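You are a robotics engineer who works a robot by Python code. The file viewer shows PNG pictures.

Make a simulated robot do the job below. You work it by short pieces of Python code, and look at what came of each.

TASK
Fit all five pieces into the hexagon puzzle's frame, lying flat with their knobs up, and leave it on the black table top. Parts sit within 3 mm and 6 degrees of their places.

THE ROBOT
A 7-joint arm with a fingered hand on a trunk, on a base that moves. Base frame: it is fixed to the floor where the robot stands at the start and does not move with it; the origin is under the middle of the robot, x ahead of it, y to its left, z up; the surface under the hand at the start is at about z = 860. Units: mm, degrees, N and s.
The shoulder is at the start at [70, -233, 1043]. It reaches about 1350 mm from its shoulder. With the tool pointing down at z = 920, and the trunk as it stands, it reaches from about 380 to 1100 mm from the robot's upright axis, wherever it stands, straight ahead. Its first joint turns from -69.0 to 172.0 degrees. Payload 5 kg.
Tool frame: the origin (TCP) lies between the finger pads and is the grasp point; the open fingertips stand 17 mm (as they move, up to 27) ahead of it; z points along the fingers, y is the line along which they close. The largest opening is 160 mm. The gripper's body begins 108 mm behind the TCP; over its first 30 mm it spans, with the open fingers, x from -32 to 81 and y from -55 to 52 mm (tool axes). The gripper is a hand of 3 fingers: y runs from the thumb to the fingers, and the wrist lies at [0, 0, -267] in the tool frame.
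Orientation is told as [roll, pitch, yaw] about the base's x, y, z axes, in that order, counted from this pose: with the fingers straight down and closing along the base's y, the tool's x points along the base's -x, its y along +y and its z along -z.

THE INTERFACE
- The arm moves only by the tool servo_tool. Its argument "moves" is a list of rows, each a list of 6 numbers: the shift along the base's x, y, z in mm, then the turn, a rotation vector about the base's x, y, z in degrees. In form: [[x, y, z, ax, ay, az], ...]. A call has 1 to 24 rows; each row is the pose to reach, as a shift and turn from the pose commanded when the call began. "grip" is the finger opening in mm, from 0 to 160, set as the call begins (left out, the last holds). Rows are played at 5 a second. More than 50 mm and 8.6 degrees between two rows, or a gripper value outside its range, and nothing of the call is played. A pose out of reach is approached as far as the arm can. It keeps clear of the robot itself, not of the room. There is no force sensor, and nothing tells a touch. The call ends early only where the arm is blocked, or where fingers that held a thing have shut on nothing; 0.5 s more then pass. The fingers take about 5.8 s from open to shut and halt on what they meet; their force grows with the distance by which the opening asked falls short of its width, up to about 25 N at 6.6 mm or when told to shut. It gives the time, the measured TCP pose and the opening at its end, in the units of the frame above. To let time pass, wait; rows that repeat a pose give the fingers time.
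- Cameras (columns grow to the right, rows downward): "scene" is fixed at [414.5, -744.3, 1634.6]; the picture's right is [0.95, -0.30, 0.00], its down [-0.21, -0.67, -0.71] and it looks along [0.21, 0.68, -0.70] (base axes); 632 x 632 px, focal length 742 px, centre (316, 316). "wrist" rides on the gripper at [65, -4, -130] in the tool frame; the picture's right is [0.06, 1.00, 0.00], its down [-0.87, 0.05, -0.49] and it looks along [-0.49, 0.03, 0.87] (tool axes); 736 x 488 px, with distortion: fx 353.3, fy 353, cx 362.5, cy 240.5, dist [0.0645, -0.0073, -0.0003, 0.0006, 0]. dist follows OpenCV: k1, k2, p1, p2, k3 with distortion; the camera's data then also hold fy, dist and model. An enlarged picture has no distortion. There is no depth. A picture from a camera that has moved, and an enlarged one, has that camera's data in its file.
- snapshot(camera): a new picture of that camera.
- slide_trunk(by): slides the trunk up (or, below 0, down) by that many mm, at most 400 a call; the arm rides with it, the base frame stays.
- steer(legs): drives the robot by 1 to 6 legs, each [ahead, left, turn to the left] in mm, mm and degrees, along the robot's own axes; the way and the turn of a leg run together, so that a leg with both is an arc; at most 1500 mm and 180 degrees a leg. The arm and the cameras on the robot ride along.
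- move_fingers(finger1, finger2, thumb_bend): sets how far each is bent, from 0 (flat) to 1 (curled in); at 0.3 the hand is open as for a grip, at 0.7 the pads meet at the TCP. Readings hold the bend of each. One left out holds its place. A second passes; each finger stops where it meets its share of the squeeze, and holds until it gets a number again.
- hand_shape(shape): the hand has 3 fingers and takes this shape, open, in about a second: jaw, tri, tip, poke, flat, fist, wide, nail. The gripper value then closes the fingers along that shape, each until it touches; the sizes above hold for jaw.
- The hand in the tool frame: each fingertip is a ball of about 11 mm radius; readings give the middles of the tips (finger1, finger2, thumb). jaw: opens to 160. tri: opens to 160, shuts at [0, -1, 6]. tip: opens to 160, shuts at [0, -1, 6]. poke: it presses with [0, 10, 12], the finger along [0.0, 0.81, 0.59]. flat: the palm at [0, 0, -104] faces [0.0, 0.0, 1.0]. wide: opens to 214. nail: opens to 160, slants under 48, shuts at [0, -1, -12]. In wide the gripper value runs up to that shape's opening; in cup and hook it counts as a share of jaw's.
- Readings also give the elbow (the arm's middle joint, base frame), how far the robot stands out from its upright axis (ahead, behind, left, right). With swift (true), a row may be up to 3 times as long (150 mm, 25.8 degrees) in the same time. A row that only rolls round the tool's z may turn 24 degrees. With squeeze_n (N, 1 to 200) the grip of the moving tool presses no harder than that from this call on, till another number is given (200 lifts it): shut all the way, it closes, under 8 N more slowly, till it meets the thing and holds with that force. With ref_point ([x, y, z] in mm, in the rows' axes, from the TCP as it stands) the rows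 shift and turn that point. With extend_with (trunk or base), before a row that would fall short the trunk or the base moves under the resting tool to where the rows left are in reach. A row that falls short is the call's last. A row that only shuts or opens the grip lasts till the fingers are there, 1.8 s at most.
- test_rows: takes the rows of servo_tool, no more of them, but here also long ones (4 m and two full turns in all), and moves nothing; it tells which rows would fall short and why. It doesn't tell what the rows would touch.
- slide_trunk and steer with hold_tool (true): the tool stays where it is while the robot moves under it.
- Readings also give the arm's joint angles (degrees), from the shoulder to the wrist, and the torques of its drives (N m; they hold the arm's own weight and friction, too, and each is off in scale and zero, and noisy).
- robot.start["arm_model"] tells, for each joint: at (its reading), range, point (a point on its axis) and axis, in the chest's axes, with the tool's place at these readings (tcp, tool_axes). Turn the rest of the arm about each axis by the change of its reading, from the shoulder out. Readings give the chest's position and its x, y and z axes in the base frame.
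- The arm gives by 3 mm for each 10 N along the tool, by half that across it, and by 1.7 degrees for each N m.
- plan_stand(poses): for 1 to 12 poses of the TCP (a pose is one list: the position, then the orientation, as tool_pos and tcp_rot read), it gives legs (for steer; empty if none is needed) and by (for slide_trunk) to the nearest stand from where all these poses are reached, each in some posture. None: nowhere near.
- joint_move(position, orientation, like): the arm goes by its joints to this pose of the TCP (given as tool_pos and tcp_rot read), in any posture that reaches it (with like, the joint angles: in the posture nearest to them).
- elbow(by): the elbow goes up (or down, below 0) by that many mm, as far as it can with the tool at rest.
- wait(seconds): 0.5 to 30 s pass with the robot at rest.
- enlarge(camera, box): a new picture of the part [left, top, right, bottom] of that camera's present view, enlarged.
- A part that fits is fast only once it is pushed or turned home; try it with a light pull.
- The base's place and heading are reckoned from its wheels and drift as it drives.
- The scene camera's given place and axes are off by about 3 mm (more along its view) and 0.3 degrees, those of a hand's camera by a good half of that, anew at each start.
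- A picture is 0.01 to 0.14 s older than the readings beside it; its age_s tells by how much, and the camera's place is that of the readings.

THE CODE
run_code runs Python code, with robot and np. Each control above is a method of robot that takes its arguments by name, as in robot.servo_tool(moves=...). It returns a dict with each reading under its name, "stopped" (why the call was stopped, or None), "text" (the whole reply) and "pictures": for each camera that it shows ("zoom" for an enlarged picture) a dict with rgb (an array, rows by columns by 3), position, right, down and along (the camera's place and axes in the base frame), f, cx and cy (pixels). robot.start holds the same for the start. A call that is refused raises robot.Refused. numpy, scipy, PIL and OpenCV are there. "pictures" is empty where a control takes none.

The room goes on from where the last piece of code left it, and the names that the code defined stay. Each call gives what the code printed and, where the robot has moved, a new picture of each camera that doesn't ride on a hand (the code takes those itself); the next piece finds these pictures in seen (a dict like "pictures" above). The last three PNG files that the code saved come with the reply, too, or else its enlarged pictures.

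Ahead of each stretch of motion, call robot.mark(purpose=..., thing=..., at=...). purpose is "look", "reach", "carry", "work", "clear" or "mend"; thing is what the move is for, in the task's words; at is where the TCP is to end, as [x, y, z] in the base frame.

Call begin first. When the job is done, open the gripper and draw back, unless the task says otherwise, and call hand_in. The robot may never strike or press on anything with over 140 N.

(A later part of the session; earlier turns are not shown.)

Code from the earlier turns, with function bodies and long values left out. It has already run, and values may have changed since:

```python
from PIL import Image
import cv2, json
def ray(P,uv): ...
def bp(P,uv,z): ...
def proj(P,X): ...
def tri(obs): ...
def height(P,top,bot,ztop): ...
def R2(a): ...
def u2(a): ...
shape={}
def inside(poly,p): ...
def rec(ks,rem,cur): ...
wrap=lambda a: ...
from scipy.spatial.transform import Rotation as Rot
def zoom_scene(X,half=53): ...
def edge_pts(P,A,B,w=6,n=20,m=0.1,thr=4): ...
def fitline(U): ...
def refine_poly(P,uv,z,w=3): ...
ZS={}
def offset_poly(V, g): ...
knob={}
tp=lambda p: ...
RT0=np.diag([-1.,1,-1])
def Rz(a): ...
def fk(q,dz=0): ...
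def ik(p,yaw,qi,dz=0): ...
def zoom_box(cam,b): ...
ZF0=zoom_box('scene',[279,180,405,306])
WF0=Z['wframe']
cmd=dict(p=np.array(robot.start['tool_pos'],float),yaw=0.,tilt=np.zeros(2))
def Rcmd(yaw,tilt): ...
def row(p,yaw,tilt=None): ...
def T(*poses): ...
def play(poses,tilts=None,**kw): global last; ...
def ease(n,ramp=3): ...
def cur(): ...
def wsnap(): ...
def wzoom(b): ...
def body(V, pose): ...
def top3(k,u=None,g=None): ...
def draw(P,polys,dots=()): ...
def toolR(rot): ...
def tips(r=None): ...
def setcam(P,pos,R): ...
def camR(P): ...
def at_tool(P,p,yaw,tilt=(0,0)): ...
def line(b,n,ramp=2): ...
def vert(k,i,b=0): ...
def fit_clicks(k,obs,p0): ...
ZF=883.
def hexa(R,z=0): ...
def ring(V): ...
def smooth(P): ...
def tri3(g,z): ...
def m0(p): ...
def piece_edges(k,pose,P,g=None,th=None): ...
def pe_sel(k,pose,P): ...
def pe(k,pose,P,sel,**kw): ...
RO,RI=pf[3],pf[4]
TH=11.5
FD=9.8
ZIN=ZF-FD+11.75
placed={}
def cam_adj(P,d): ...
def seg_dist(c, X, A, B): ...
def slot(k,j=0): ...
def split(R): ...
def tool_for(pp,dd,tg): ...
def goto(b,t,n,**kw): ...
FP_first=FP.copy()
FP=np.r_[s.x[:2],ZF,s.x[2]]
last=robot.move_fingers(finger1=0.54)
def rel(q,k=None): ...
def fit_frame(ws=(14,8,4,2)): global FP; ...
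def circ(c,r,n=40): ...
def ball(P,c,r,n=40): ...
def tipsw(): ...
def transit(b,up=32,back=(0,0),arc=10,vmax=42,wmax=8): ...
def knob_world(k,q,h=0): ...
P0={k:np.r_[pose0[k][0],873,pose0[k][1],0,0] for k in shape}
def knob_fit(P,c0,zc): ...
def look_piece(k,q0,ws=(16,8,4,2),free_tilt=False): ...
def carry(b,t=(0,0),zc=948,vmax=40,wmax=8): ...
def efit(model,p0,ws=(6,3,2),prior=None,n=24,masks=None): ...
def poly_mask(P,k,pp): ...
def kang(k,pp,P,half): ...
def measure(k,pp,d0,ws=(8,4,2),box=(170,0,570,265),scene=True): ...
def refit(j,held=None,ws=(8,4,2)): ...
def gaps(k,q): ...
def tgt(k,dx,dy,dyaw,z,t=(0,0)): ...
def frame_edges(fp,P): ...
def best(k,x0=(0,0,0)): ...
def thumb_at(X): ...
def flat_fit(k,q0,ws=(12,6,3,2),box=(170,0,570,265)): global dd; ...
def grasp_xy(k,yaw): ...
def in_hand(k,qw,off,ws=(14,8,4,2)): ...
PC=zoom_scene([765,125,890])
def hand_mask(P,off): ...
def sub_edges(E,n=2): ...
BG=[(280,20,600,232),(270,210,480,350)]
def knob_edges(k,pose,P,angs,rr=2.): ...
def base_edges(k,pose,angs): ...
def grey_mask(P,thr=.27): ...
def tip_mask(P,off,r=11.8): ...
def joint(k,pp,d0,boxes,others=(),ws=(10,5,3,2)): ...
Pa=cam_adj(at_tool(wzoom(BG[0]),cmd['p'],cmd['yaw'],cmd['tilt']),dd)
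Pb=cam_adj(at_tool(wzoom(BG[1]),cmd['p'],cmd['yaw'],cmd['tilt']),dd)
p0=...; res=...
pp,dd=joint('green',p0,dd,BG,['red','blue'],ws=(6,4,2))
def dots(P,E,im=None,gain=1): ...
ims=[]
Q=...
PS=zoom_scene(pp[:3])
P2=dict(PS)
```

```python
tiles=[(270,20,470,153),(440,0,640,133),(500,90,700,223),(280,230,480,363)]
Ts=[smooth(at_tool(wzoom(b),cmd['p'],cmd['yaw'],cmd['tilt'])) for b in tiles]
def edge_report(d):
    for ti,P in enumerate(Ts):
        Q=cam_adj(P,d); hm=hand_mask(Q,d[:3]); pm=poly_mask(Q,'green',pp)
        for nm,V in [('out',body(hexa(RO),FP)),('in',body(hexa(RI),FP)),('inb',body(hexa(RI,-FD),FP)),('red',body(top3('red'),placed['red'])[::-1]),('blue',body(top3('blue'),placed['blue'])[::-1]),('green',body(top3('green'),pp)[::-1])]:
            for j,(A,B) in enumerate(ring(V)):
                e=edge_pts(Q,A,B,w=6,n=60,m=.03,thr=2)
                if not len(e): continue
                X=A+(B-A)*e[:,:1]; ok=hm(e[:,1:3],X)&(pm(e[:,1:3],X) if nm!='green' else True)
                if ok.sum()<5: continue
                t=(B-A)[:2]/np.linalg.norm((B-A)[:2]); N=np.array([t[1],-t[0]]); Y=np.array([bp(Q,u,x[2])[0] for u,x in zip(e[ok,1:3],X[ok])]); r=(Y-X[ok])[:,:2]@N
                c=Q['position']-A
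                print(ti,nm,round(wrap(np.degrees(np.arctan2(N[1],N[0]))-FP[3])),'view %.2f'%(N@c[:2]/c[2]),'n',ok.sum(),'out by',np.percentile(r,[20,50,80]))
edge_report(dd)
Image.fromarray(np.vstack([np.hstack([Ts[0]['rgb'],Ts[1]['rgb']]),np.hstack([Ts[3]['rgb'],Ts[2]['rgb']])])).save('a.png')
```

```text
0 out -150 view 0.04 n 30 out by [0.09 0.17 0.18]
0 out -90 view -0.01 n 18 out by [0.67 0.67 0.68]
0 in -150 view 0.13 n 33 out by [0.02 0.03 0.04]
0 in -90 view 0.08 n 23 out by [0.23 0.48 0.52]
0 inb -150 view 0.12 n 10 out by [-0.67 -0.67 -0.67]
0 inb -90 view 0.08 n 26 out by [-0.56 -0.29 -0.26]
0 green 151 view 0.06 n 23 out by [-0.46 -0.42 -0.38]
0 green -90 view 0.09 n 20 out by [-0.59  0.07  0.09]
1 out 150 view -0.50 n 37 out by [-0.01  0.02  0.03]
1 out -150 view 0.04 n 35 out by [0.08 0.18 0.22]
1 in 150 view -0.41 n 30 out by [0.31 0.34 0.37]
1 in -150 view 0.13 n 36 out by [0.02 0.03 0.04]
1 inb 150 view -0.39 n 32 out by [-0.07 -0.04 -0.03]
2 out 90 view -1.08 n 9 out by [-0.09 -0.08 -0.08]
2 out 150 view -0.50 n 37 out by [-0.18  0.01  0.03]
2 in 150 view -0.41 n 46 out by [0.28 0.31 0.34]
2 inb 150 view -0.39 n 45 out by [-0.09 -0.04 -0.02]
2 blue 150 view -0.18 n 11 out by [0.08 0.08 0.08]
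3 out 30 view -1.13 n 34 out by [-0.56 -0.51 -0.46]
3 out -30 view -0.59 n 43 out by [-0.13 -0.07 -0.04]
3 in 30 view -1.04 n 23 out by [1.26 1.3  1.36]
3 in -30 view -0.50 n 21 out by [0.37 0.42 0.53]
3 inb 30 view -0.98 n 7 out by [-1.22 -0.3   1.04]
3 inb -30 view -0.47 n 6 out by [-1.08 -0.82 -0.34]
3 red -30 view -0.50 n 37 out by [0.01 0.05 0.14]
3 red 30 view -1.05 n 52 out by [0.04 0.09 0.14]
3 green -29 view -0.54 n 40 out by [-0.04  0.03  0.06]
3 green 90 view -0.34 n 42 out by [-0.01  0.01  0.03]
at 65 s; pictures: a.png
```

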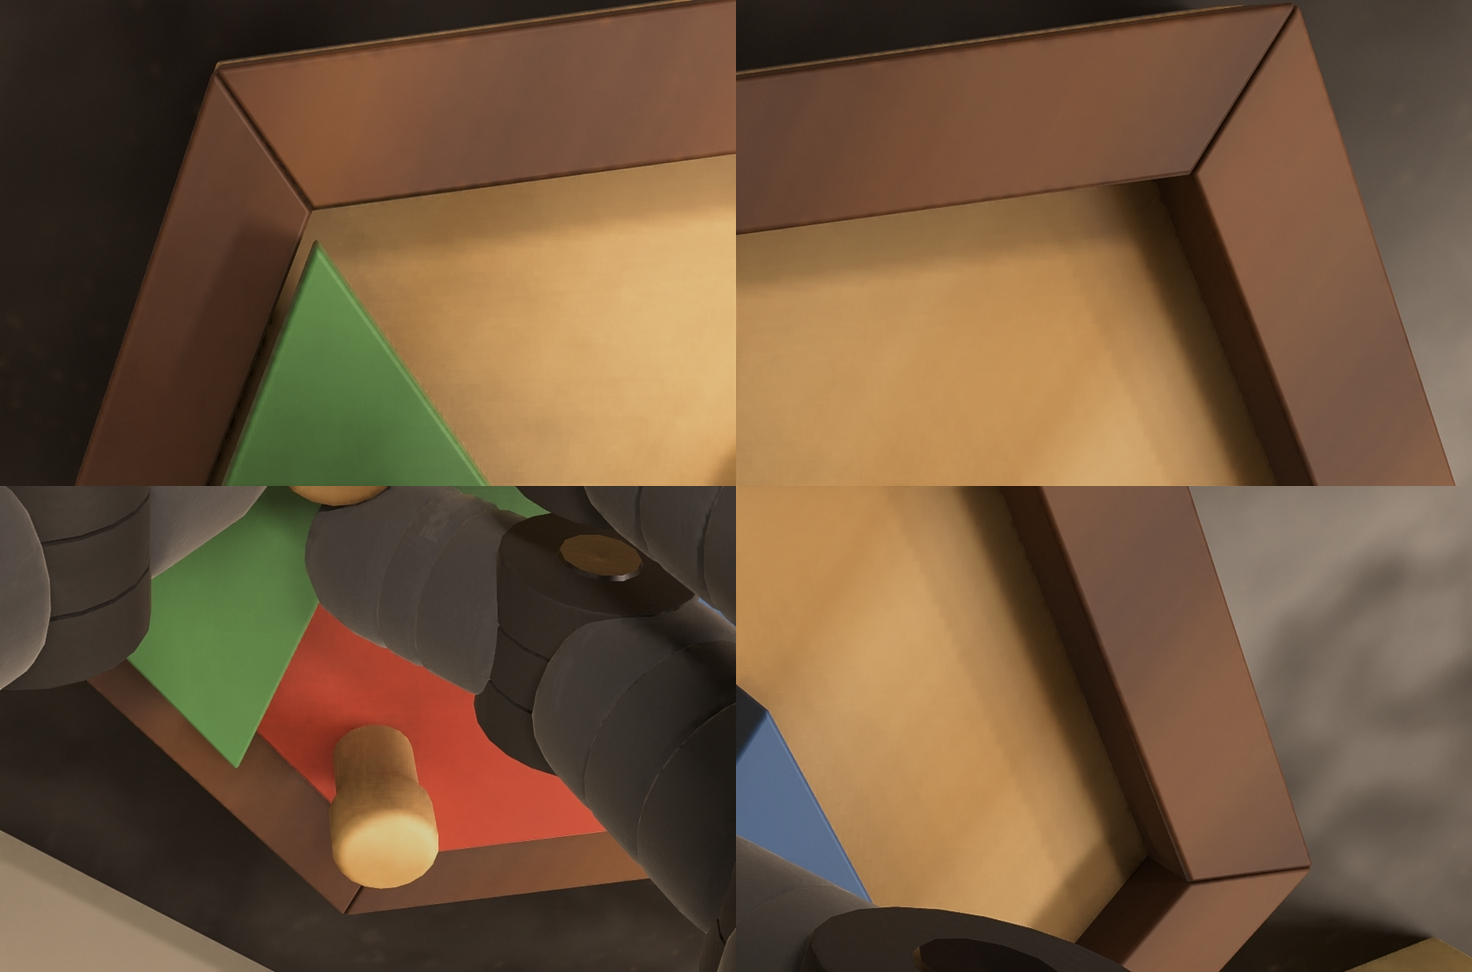

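```python
G=dict(ro=102.7,ri=85.0,g=.3,b=.8,u=42.)
UP=np.array([0,0,1.])
def bev(A,B,N,up,cam,top,b):
    c=cam-(A+B)/2; ph=np.arctan2(-N@c,up@c)
    if top: ph=ph if ph>-.03 else np.pi/4; ph=max(ph,0); o=-b*N-b*up+b*(np.cos(ph)*N+np.sin(ph)*up)
    else: ph=min(ph,0); o=-b*N+b*up+b*(np.cos(ph)*N+np.sin(ph)*up)
    return (A+o,B+o)
def fsel(fp,P,free=False):
    c=P['position']; L=[]; pl=[] if free else [(body(top3(j),q)[:,:2]).astype(np.float32) for j,q in placed.items()]
    near=lambda X:any(cv2.pointPolygonTest(p,(float(X[0]),float(X[1])),True)>-7 for p in pl)
    o=body(hexa(RO),fp); i=body(hexa(RI),fp)
    for j in range(6):
        N=np.r_[u2(fp[3]+30+60*j),0]
        if N@(c-o[j])/(c-o[j])[2]<-.08: L.append(('o',j,0))
        v=N@(c-i[j])/(c-i[j])[2]
        for h in ((0,) if j==0 else (0,1)):
            if near(i[j]+(i[(j+1)%6]-i[j])*(h+.5)/2): continue
            if v>.02: L.append(('i',j,h))
            if v<-.1: L.append(('b',j,h))
    return L
def fe2(fp,P,sel,G=G):
    o=body(hexa(G['ro']),fp); i=body(hexa(G['ri']),fp); E=[]
    for kind,j,h in sel:
        N=np.r_[u2(fp[3]+30+60*j),0]; j2=(j+1)%6
        if kind=='o': E.append(bev(o[j],o[j2],N,UP,P['position'],True,G['b'])); continue
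        A=i[j]+(i[j2]-i[j])*h/2; B=A+(i[j2]-i[j])/2
        E.append(bev(A,B,-N,UP,P['position'],True,G['b']) if kind=='i' else bev(A-10*UP,B-10*UP,-N,UP,P['position'],False,G['b']))
    return E
def psel(k,pose,P,mid=False):
    v=piece_edges(k,pose,P)[2]; return [(int(x>0),i) for i,x in enumerate(v)]+([(0,i) for i,x in enumerate(v) if x>.3] if mid else [])
def pe2(k,pose,P,sel,G=G):
    V=top3(k,u=G['u'],g=G['g']); Tp=body(V,pose); Bt=body(V-12*UP,pose); up=(Tp[0]-Bt[0])/12; n=len(V); E=[]
    for bt,i in sel:
        X=Bt if bt else Tp; A,B=X[i],X[(i+1)%n]; N=-np.cross(B-A,up); N/=np.linalg.norm(N)
        E.append(bev(A,B,N,up,P['position'],not bt,G['b']))
    return E
def scene_adj(P,r):
    R=Rot.from_rotvec([*r,0],degrees=True).as_matrix(); c=np.array([732,150,883.]); return setcam(P,c+R@(P['position']-c),R@camR(P))
# 1) pieces in the first scene views: inset, bevel, heights
ks_=list(shape); sl={k:psel(k,P0[k],ZS[k]) for k in ks_}
def mod(p):
    g=dict(G,g=p[0],b=p[1]); out=[]
    for i,k in enumerate(ks_):
        Q=scene_adj(ZS[k],p[3:5]); q=np.r_[p[5+3*i:7+3*i],p[2],p[7+3*i],0,0]
        out.append((Q,pe2(k,q,Q,sl[k],g)+(knob_edges(k,q,Q,kang(k,P0[k],Q,80)) if k!='red' else [])))
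    return out
p=efit(mod,np.r_[.3,.8,873.3,0,0,np.concatenate([P0[k][[0,1,3]] for k in ks_])],ws=(3,2)); print('g,b,z,rx,ry',p[:5])
# 2) frame in the first scene view, first wrist view and the present tiles
s0=fsel(FP_first,ZF0,True); st=[fsel(FP,cam_adj(P,dd)) for P in Ts]; smooth(WF0)
def mod(p):
    g=dict(G,ro=p[0],ri=p[1],b=p[2]); Q=scene_adj(ZF0,p[3:5]); out=[(Q,fe2(np.r_[p[5:7],ZF+.2,p[7]],Q,s0,g))]
    for P,s in zip(Ts,st):
        Q=cam_adj(P,p[8:14]); out.append((Q,fe2(FP+[0,0,.2,0],Q,s,g)))
    return out
ms=[None]
for P in Ts:
    Q=cam_adj(P,dd); ms.append(lambda uv,X,hm=hand_mask(Q,dd[:3]),pm=poly_mask(Q,'green',pp):hm(uv,X)&pm(uv,X))
p2=efit(mod,np.r_[102.7,85,.8,0,0,FP_first[[0,1,3]],dd],ws=(5,3,2),masks=ms,prior=lambda p:np.array([(p[2]-.8)*3])); print(p2)
```

```text
pts [(99, 102), (124, 124), (147, 153), (150, 153), (161, 163)] med 0.08
g,b,z,rx,ry [  0.42   0.58 876.46  -0.14   0.23]
  pts [(283, 283), (34, 45), (61, 67), (47, 56), (30, 30)] med 0.06
[102.24  84.87   0.48  -0.15   0.17 734.39 145.77  13.48   0.71   5.19   2.06   0.27  -0.03  -0.07]
at 65 s; pictures: none, as the robot has not moved
```

```python
G.update(ro=102.24,ri=84.87,g=.42,b=.5,u=42.18); U=42.18; RO,RI=G['ro'],G['ri']; GP=.42; ZF=883.2; FD=10.; TH=12.; ZIN=ZF+2; SR=(-.15,.19)
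FP=np.r_[FP[:2]+[.15,-.09],ZF,FP[3]-.13]
knob.update(green=np.array([-.1,.1732])*U,blue=np.array([.2,0])*U)
def gaps(k,q):
    def dense(V): return np.vstack([A+(B-A)*np.linspace(0,1,60)[:,None] for A,B in ring(V)])
    V=body(top3(k)-[0,0,TH],q)[:,:2]
    def sd(poly,X): c=(poly-FP[:2]).astype(np.float32); return np.array([cv2.pointPolygonTest(c,(float(x[0]),float(x[1])),True) for x in X-FP[:2]])
    out={}
    for j in range(6):
        g=RI*np.sqrt(3)/2-((V-FP[:2])@u2(FP[3]+30+60*j)).max()
        if g<8: out['w%d'%wrap(30+60*j)]=g
    for j,W in [('tri',body(tri3(.42,0),FP)[:,:2])]+[(j,body(top3(j),qq)[:,:2]) for j,qq in placed.items() if j!=k]:
        g=min(-sd(W,dense(V)).max(),-sd(V,dense(W)).max())
        if g<8: out[j]=g
    return {a:round(float(b),2) for a,b in out.items()}
def szoom(X,half=53): return smooth(scene_adj(zoom_scene(X,half),SR))
def knob_mask(P,items):
    segs=[(knob_world(j,q,3),knob_world(j,q,17)) for j,q in items]
    return lambda uv,X:np.all([(seg_dist(P['position'],X,A,B)>9.5)|(np.linalg.norm(X-B,axis=1)<11) for A,B in segs]+[np.ones(len(X),bool)],0)
def survey(k,pp,d0,boxes,free=(),ws=(8,4,2),free_frame=False):
    """held piece k (or None), wrist camera offset, optionally the frame and placed pieces"""
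    global FP
    Ps=[smooth(at_tool(wzoom(b),cmd['p'],cmd['yaw'],cmd['tilt'])) for b in boxes]+[szoom(FP[:3]+[0,0,8],62)]
    cams=lambda d:[cam_adj(P,d) for P in Ps[:-1]]+[Ps[-1]]
    C=cams(d0); O=[j for j in placed if j!=k]
    sf=[fsel(FP,Q) for Q in C]; so=[{j:psel(j,placed[j],Q,True) for j in O} for Q in C]; ko=[{j:kang(j,placed[j],Q,80)[::2] for j in O} for Q in C]
    if k: sk=[psel(k,pp,Q,True) for Q in C]; ka=[kang(k,pp,Q,80) for Q in C]; kb2=kang(k,pp,C[-1],60)
    x0=np.r_[pp if k else np.zeros(6),d0,FP[[0,1,3]],np.concatenate([placed[j][[0,1,3]] for j in O]+[[]])]
    act=np.r_[[bool(k)]*6,[len(boxes)>0]*6,[free_frame]*3,np.repeat([j in free for j in O],3)].astype(bool)
    def full(p): x=x0.copy(); x[act]=p; return x
    oq=lambda x,i:np.r_[x[15+3*i:17+3*i],ZIN,x[17+3*i],0,0]
    cache={}
    def model(p):
        x=full(p); out=[]
        for v,Q in enumerate(cams(x[6:12])):
            key=(v,*x[12:])
            if key not in cache:
                E=fe2(np.r_[x[12:14],ZF,x[14]],Q,sf[v])
                for i,j in enumerate(O): E+=pe2(j,oq(x,i),Q,so[v][j])+knob_edges(j,oq(x,i),Q,ko[v][j])
                cache[key]=E
            out.append((Q,cache[key]))
            if k: out+=[(Q,pe2(k,x[:6],Q,sk[v])),(Q,knob_edges(k,x[:6],Q,ka[v])+(base_edges(k,x[:6],kb2) if v==len(boxes) else []))]
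        return out
    masks=[]
    for Q in C:
        hm=hand_mask(Q,d0[:3]); pm=poly_mask(Q,k,pp) if k else (lambda uv,X:True); inn=proj(Q,body(hexa(RI),FP)).astype(np.float32); gm=grey_mask(Q); tm=tip_mask(Q,d0[:3])
        nm=knob_mask(Q,[(j,placed[j]) for j in O]+([(k,pp)] if k else []))
        oth=[proj(Q,body(top3(o),placed[o])).astype(np.float32) for o in O]+[proj(Q,body(tri3(.4,2),FP)).astype(np.float32)]
        def vis(uv,X,inn=inn,oth=oth): return np.array([x[2]>ZIN-.8 or ((x[2]>ZF-.8 or cv2.pointPolygonTest(inn,(float(u[0]),float(u[1])),True)>2.5) and all(cv2.pointPolygonTest(c,(float(u[0]),float(u[1])),True)<-2.5 for c in oth)) for u,x in zip(uv,X)])
        masks.append(lambda uv,X,hm=hm,pm=pm,vis=vis,nm=nm:hm(uv,X)&pm(uv,X)&vis(uv,X)&nm(uv,X))
        if k: masks+=[lambda uv,X,hm=hm,vis=vis,nm=nm:hm(uv,X)&vis(uv,X)&nm(uv,X),lambda uv,X,gm=gm,tm=tm:gm(uv,X)&tm(uv,X)]
    p=efit(model,x0[act],ws=ws,prior=lambda p:np.r_[(full(p)[9:11]-[.2,0.05])*3,(full(p)-x0)[15:]*.5],masks=masks,n=32); x=full(p)
    M=model(p); m=3 if k else 1; ims=[dots(M[m*v][0],sum([M[m*v+i][1] for i in range(m)],[])) for v in range(len(Ps))]
    if boxes: Image.fromarray(np.vstack(ims[:-1])).save('a.png')
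    Image.fromarray(ims[-1]).save('b.png')
    FP=np.r_[x[12:14],ZF,x[14]]
    if free_frame: print('frame',FP)
    for i,j in enumerate(O):
        if j in free: placed[j]=oq(x,i); print(j,rel(placed[j],j))
    if k: print('piece rel',rel(x[:6],k),'tool offset',x[6:12],'\nbottom z',body(top3(k)-[0,0,TH],x[:6])[:,2],gaps(k,x[:6]))
    return x[:6],x[6:12]
BG=[(270,20,510,180),(440,0,700,172),(280,200,520,360)]
import time; t0=time.time()
pp,dd=survey('green',pp,p2[8:14],BG,free=['red','blue'],free_frame=True,ws=(5,3,2)); print(time.time()-t0)
print(gaps('red',placed['red']),gaps('blue',placed['blue'])); best('green')
```

```text
pts [(73, 83), (24, 27), (0, 0), (119, 127), (0, 0), (0, 0), (86, 96), (44, 45), (30, 30), (278, 341), (57, 64), (51, 53)] med 0.16
frame [729.73 161.09 883.2   20.98]
red [0.77 0.27 0.   0.13 0.   0.  ]
blue [ 0.98  0.84  0.   -0.21  0.    0.  ]
piece rel [ 0.96  0.58 10.25  0.46  3.61 -2.2 ] tool offset [ 0.65  5.32  2.28  0.09 -0.16 -0.08] 
bottom z [879.48 885.11 884.73 887.18 884.38] {'w-150': 3.39, 'w-90': 1.67, 'w-30': -0.03, 'red': -0.33, 'blue': 1.1}
13.528123617172241
{'w30': 0.02, 'w-30': 0.28, 'tri': 0.54, 'blue': 0.28} {'w30': -0.05, 'w90': 0.01, 'tri': 0.01, 'red': 0.28}
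best green [-0.21  0.11 -0.02] {'w-150': 1.16, 'w-90': 0.96, 'w-30': 1.08, 'red': 0.95, 'blue': 2.01}
at 65 s; pictures: a.png, b.png
```

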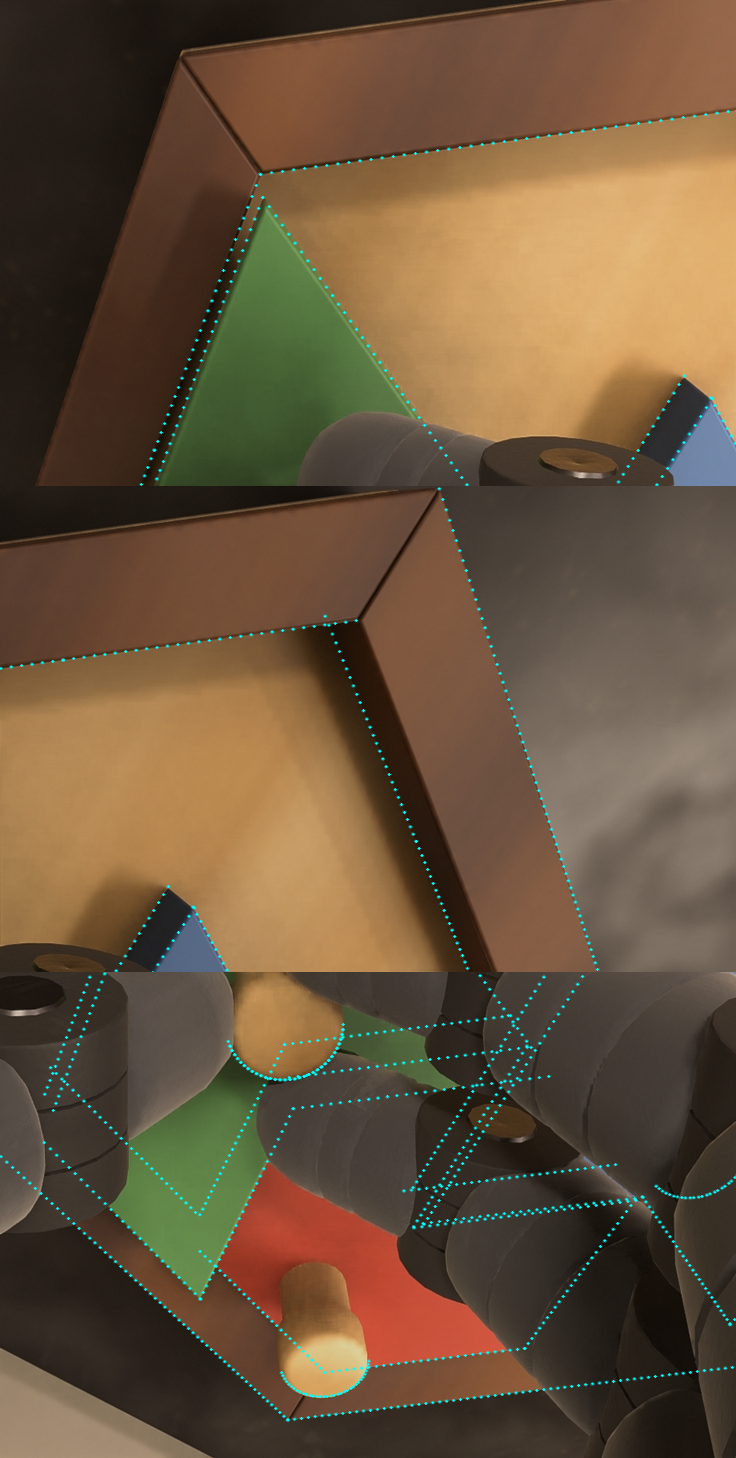

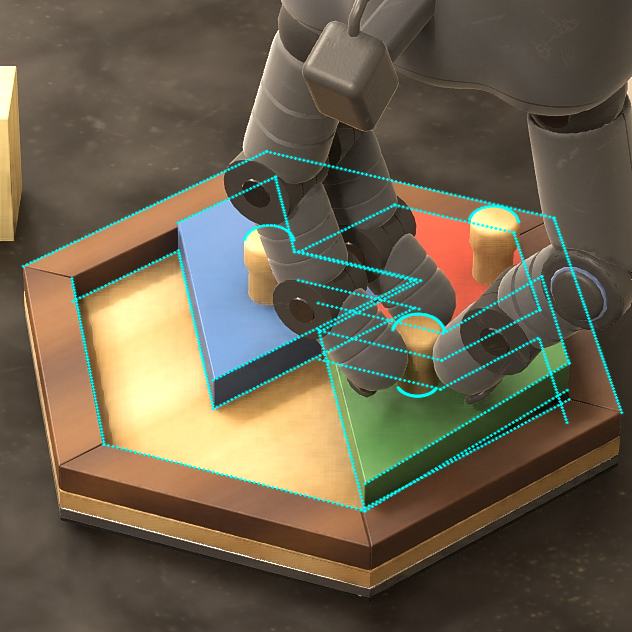

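```python
tg=tgt('green',-.9,-.45,0,pp[2]+1.6,pp[4:])
b,t=tool_for(pp,dd,tg); a=cur()
robot.mark(purpose='mend',thing='green piece',at=[float(b[0]),float(b[1]),906])
play([a+(b-a)*[.3,.3,1,.3],b])
pp,dd=survey('green',tg-[0,0,1,0,0,0],dd-[0,0,1,0,0,0],BG)
```

```text
cmd [748.57 106.06 916.77] 40.35 | {'stopped': None, 'time': 66.0, 'tool_pos': [748.7, 107.9, 918.9], 'tcp_rot': [3.3, -1.9, 40.5], 'finger_gap': 4.2, 'fingertips': [[15.2, 11.6, 6.6], [-15.0, 11.8, 5.6], [0.0, -13.1, 4.8]], 'joint angles': [131.6, 6.9, -122.1, 94.9, -55.8, 39.4, 48.8], 'joint torques': [46.76, 11.84, 10.26, -16.28, 0.59, 0.64, -0.59]}
  pts [(74, 91), (27, 29), (0, 0), (113, 124), (0, 0), (0, 0), (84, 95), (42, 44), (7, 22), (270, 333), (70, 82), (52, 54)] med 0.17
piece rel [ 0.79  1.84  9.64 -0.41  4.96 -2.04] tool offset [ 0.85  6.99  1.35  0.09 -0.24  0.38] 
bottom z [878.08 885.63 884.49 887.14 883.39] {'w-150': 4.21, 'w-90': 3.26, 'w-30': 0.61, 'red': -1.48, 'blue': -0.51}
at 66 s; pictures: scene, a.png, b.png
```

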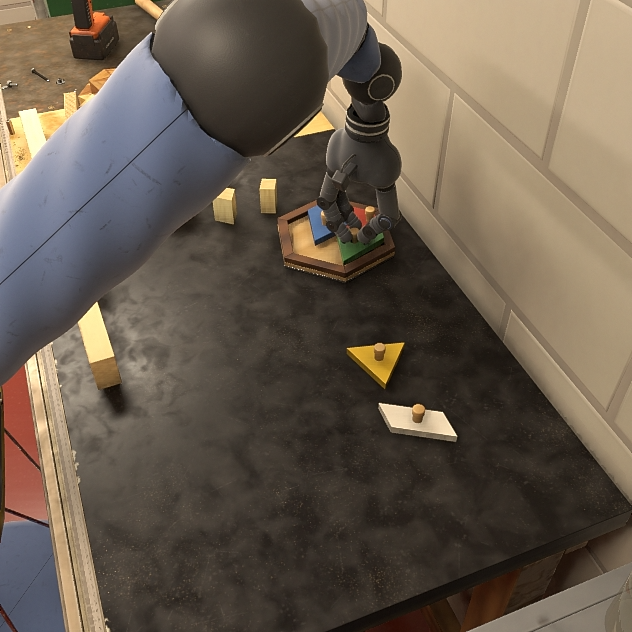

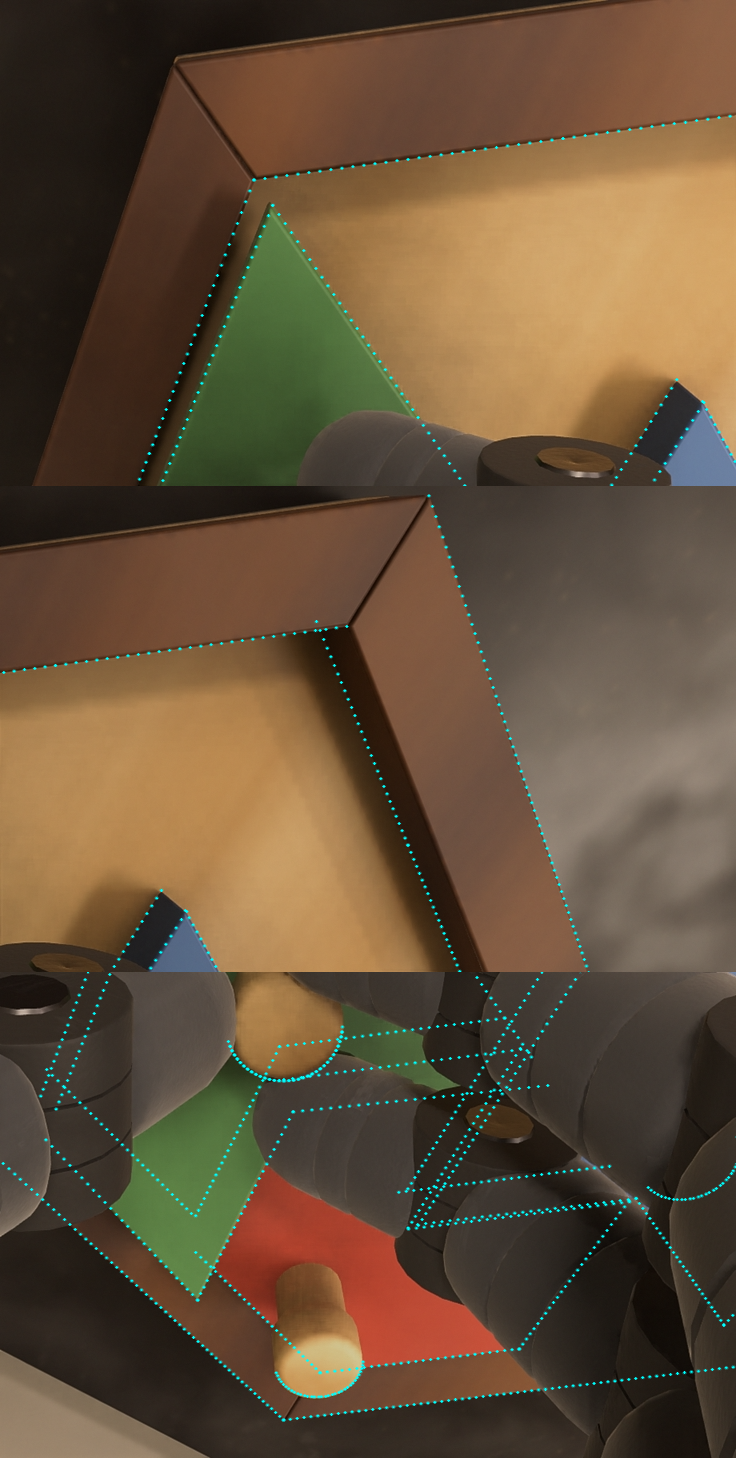

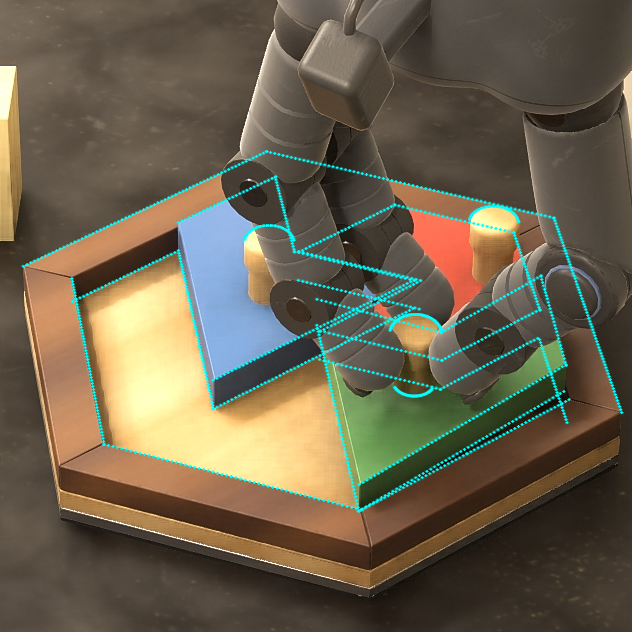

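```python
BG=[(270,40,520,245),(440,0,700,172),(280,200,520,360)]
pp,dd=survey('green',pp,dd,BG,ws=(6,4,2))
print('knob top in tool',(knob_world('green',pp,22)-cmd['p']-dd[:3])@(Rcmd(cmd['yaw'],cmd['tilt']).as_matrix()@RT0))
Q=cam_adj(at_tool(wzoom((300,160,440,253)),cmd['p'],cmd['yaw'],cmd['tilt']),dd)
Image.fromarray(dots(Q,knob_edges('green',pp,Q,kang('green',pp,Q,90))+base_edges('green',pp,kang('green',pp,Q,90)))).save('c.png')
```

```text
pts [(97, 107), (28, 32), (21, 30), (116, 126), (0, 0), (0, 0), (79, 95), (42, 43), (20, 30), (285, 348), (67, 72), (51, 53)] med 0.23
piece rel [ 0.72  1.84  9.64 -0.44  5.01 -2.41] tool offset [ 0.88  7.04  1.54 -0.04 -0.25  0.41] 
bottom z [877.8  885.51 884.55 887.47 883.63] {'w-150': 4.23, 'w-90': 3.21, 'w-30': 0.6, 'red': -1.46, 'blue': -0.5}
knob top in tool [0.79 3.98 2.36]
at 66 s; pictures: a.png, b.png, c.png
```

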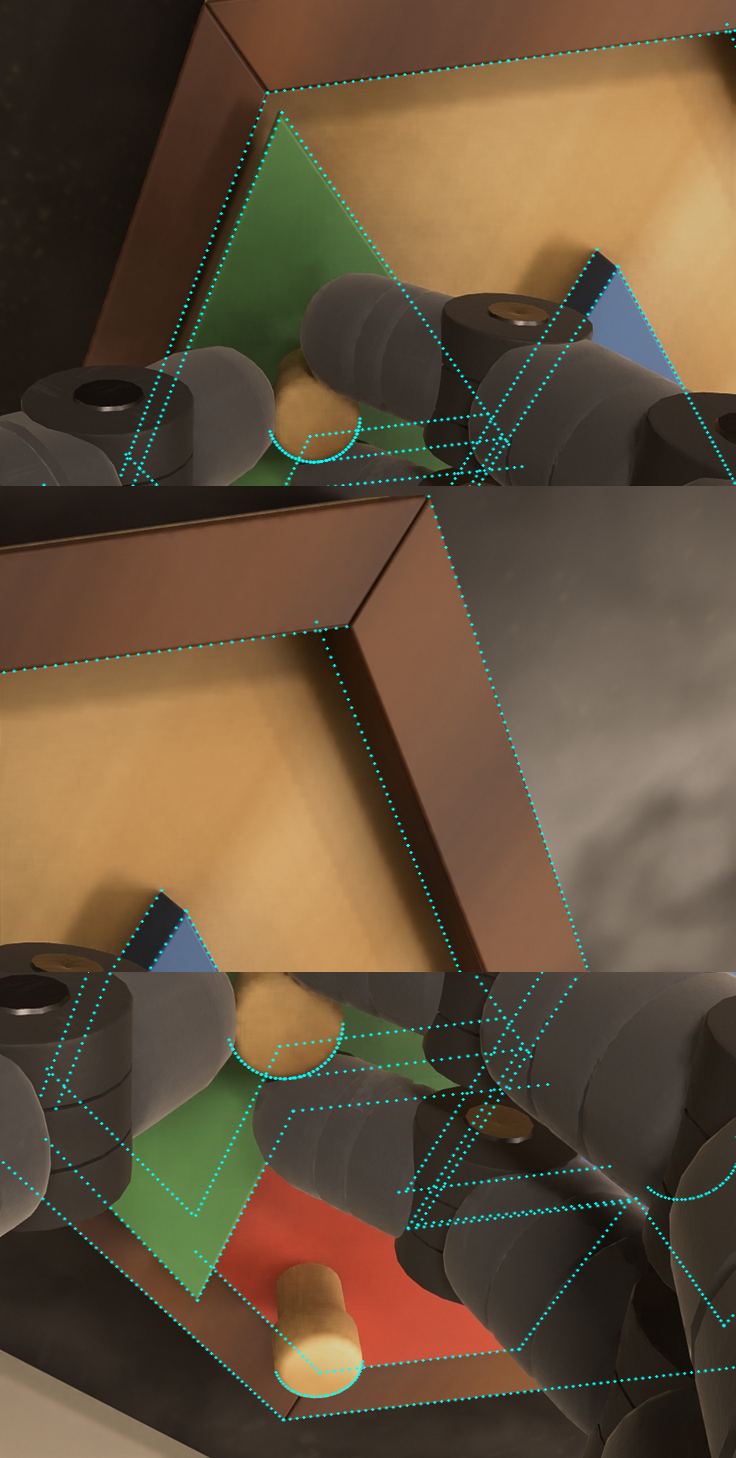

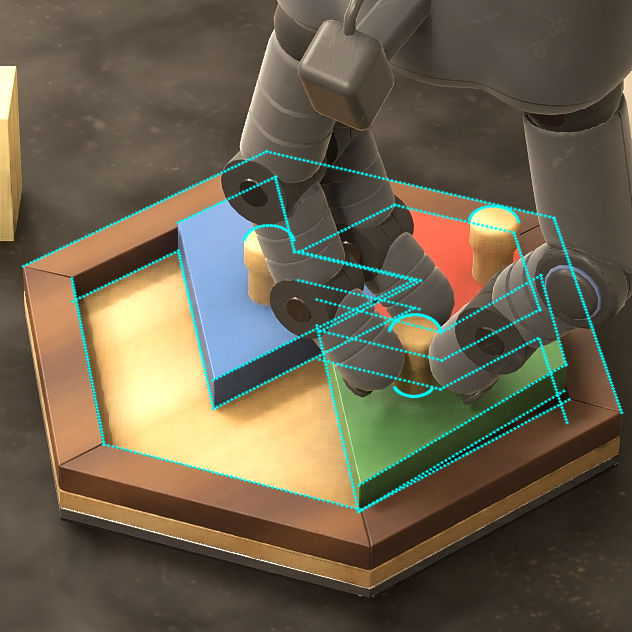

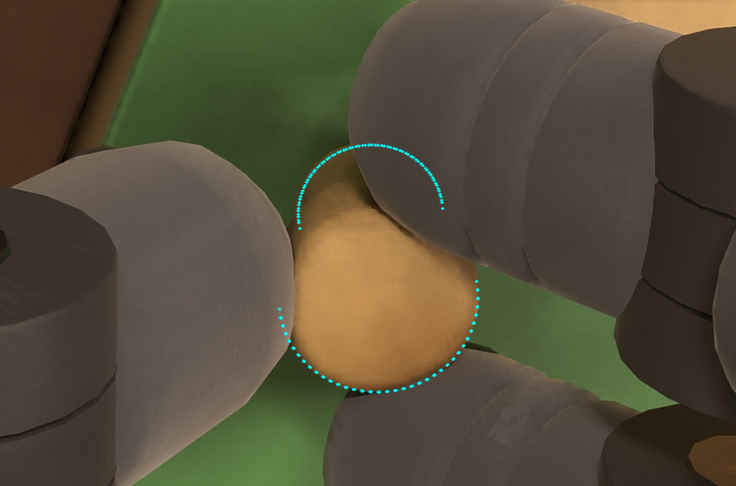

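```python
def tgt_bottom(k,dx,dy,dyaw,z,t):
    tg=tgt(k,dx,dy,dyaw,z,t); tg[:2]-=(body([[0,0,-TH]],tg)[0]-tg[:3])[:2]; return tg
tg=tgt_bottom('green',-.3,.05,0,896,pp[4:]*.55)
tg[2]+=885.3-body(top3('green')-[0,0,TH],tg)[2,2]; print(rel(tg,'green'),body(top3('green')-[0,0,TH],tg)[:,2])
b,t=tool_for(pp,dd,tg); print(b-cur(),t)
goto(b,t,4)
pp,dd=survey('green',tg,dd,BG,ws=(12,6,3,2))
print('knob top in tool',(knob_world('green',pp,22)-cmd['p']-dd[:3])@(Rcmd(cmd['yaw'],cmd['tilt']).as_matrix()@RT0))
```

```text
[-0.77 -0.39 11.17  0.    2.76 -1.32] [881.58 885.81 885.3  886.92 884.81]
[-0.1  -1.71  1.91  0.4 ] [1.13 1.6 ]
cmd [748.47 104.34 918.68] 40.74 | {'stopped': None, 'time': 67.3, 'tool_pos': [749.0, 105.5, 919.6], 'tcp_rot': [2.1, 0.3, 40.5], 'finger_gap': 4.5, 'fingertips': [[15.1, 11.8, 7.8], [-14.6, 12.9, 6.9], [-0.7, -14.3, 3.5]], 'joint angles': [132.1, 5.3, -123.0, 93.5, -57.3, 41.5, 47.5], 'joint torques': [46.53, 12.5, 8.85, -16.46, 0.28, 0.69, -0.57]}
  pts [(65, 66), (29, 32), (22, 29), (112, 117), (0, 0), (0, 0), (89, 103), (44, 44), (21, 29), (283, 342), (55, 64), (51, 51)] med 0.15
piece rel [-1.85 -0.85 10.75  0.73  4.26  0.41] tool offset [ 0.8   5.88  0.91  0.32 -0.19 -0.01] 
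bottom z [881.22 887.24 885.08 885.95 882.96] {'w-150': -0.08, 'w-90': 0.34, 'w-30': 2.22, 'red': 0.5, 'blue': 2.34}
knob top in tool [1.07 3.78 2.02]
at 67 s; pictures: scene, a.png, b.png
```

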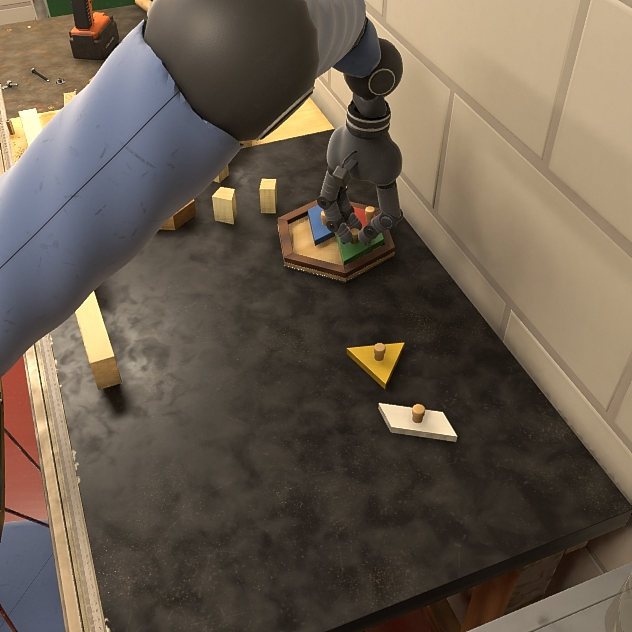

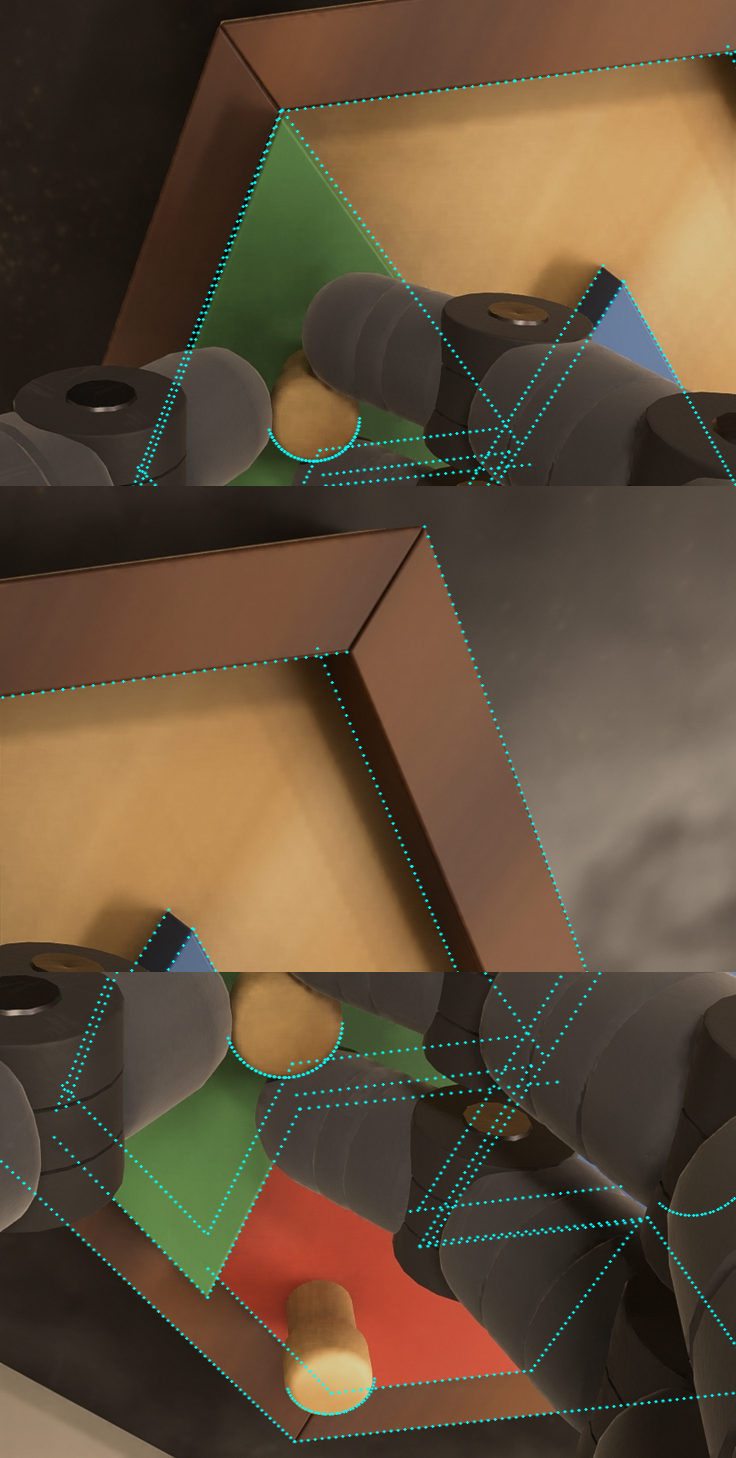

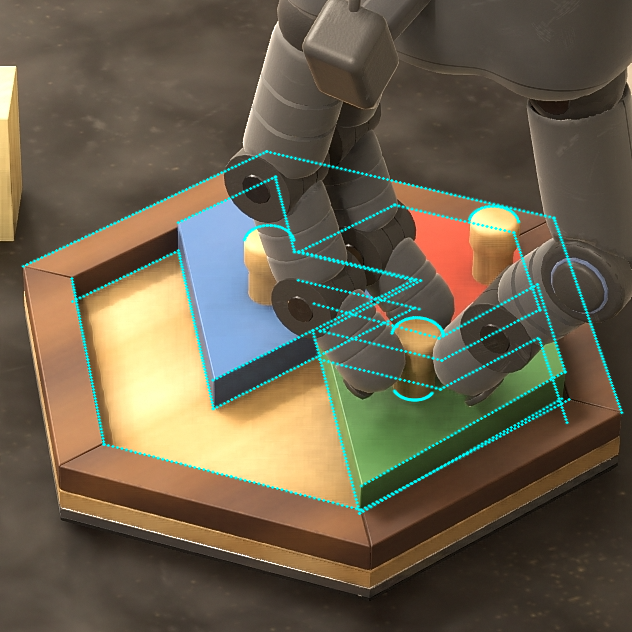

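```python
robot.mark(purpose='carry',thing='green piece',at=[749,107,908])
W=[tgt_bottom('green',x,y,a,z,pp[4:]*f) for x,y,a,z,f in[(-1.4,0,.3,895.2,.9),(-1.1,.1,.1,893.8,.7),(-.8,.2,0,892.3,.45),(-.6,.2,0,891,.25)]]
TT=[tool_for(pp,dd,w) for w in W]
play([x[0] for x in TT],tilts=[x[1] for x in TT])
pp,dd=survey('green',W[-1],dd,BG,ws=(12,6,3,2))
```

```text
cmd [749.08 106.93 914.07] 39.97 | {'stopped': None, 'time': 68.5, 'tool_pos': [748.2, 108.2, 916.6], 'tcp_rot': [-0.5, 2.3, 40.0], 'finger_gap': 3.8, 'fingertips': [[14.8, 12.6, 6.5], [-15.3, 11.8, 6.2], [0.3, -14.7, 4.8]], 'joint angles': [132.5, 2.5, -124.2, 92.1, -59.2, 42.4, 47.1], 'joint torques': [45.82, 13.41, 8.48, -16.71, 0.68, 0.21, -0.5]}
  pts [(74, 86), (28, 28), (27, 32), (107, 115), (0, 0), (0, 0), (77, 89), (48, 48), (29, 33), (254, 316), (54, 67), (52, 56)] med 0.15
piece rel [-0.15  1.05  9.46  2.6   7.93 -1.69] tool offset [ 0.6   5.51  2.    0.21 -0.14  0.27] 
bottom z [875.94 887.58 885.15 888.57 882.79] {'w-150': 3.48, 'w-90': 1.5, 'w-30': 1.29, 'red': -3.4, 'blue': 0.37}
at 68 s; pictures: scene, a.png, b.png
```

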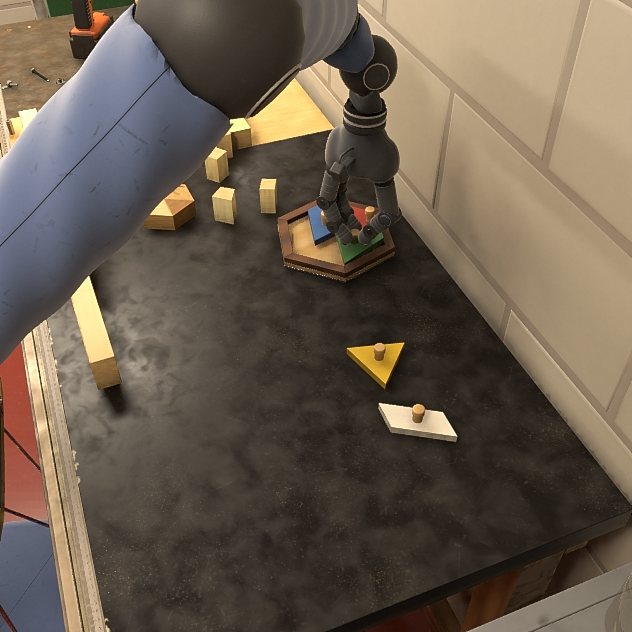

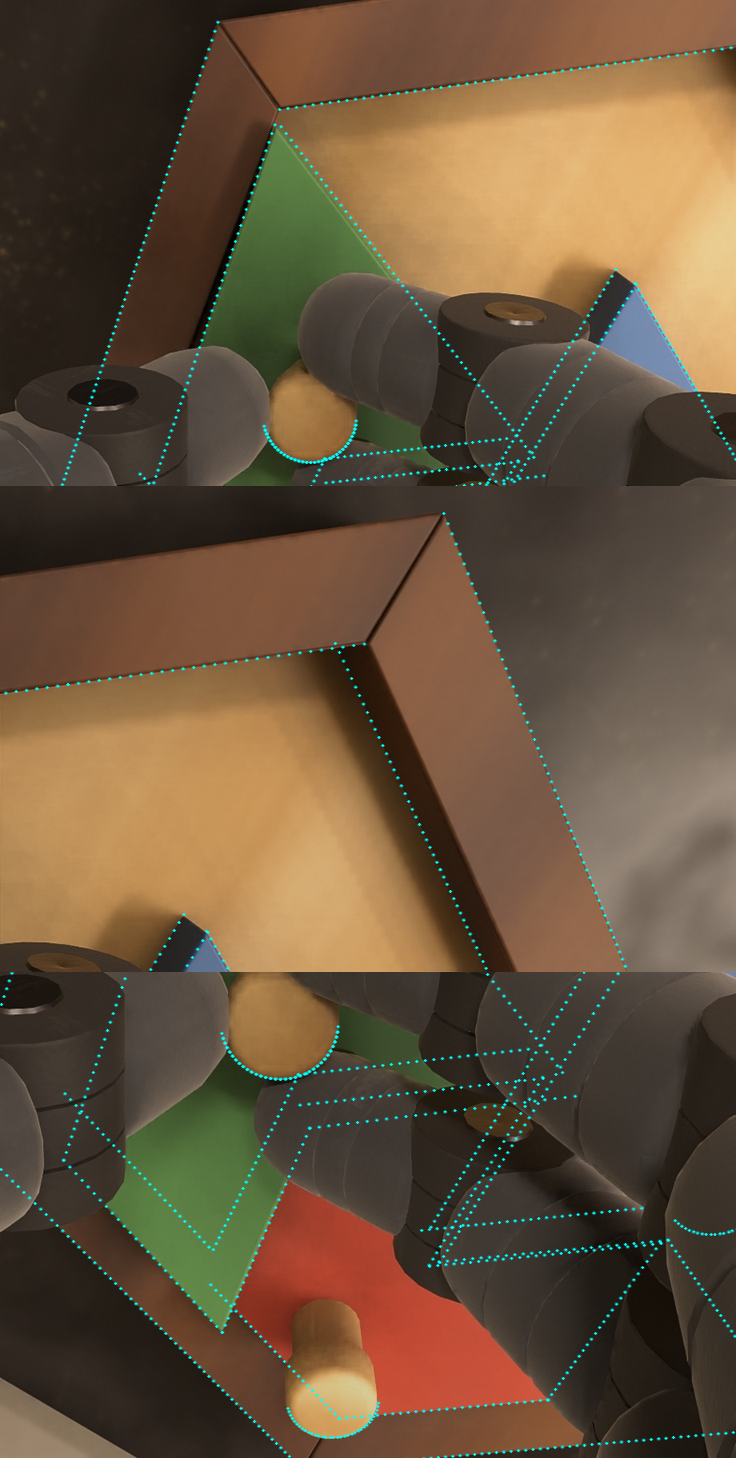

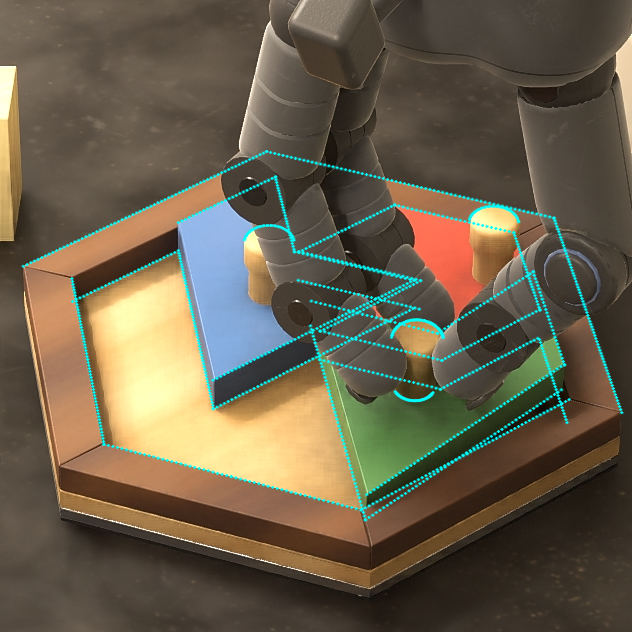

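```python
print('knob top in tool',(knob_world('green',pp,22)-cmd['p']-dd[:3])@(Rcmd(cmd['yaw'],cmd['tilt']).as_matrix()@RT0))
tg=tgt_bottom('green',-.8,-.1,-.2,896,(6.5,-.8))
tg[2]+=885.3-body(top3('green')-[0,0,TH],tg)[2,2]; print(rel(tg,'green'),body(top3('green')-[0,0,TH],tg)[:,2],gaps('green',tg))
dk=knob_world('green',tg,18)-knob_world('green',pp,18); print(dk)
robot.mark(purpose='mend',thing='green piece',at=[749,107,908])
play(line(cur()+np.r_[dk+[0,0,.5],-2.8],3))
pp,dd=survey('green',tg,dd,BG,ws=(12,6,3,2))
```

```text
knob top in tool [2.2  2.85 0.38]
[-1.44 -1.31 10.18 -0.2   6.5  -0.8 ] [878.39 887.83 885.3  887.52 882.82] {'w-150': 0.8, 'w-90': 0.68, 'w-30': 1.37, 'red': 1.3, 'blue': 2.42}
[-0.24 -1.86  1.02]
cmd [748.84 105.07 915.59] 37.17 | {'stopped': None, 'time': 69.4, 'tool_pos': [747.7, 106.8, 916.0], 'tcp_rot': [-0.7, 2.1, 37.3], 'finger_gap': 3.4, 'fingertips': [[14.9, 11.4, 7.6], [-14.9, 13.0, 6.2], [0.3, -14.7, 4.8]], 'joint angles': [132.3, 2.9, -123.6, 92.3, -59.9, 41.9, 49.6], 'joint torques': [47.17, 14.18, 8.73, -16.86, 0.25, 0.47, -0.54]}
  pts [(72, 87), (27, 27), (30, 32), (116, 125), (0, 0), (0, 0), (80, 93), (50, 50), (30, 33), (252, 314), (54, 69), (52, 55)] med 0.15
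piece rel [-0.04  0.29  9.6   1.83  7.41 -1.96] tool offset [ 0.77  6.15  1.11  0.23 -0.31  0.38] 
bottom z [876.32 887.28 885.16 888.56 883.11] {'w-150': 3.15, 'w-90': 1.23, 'w-30': 0.78, 'red': -1.85, 'blue': 1.06}
at 69 s; pictures: scene, a.png, b.png
```

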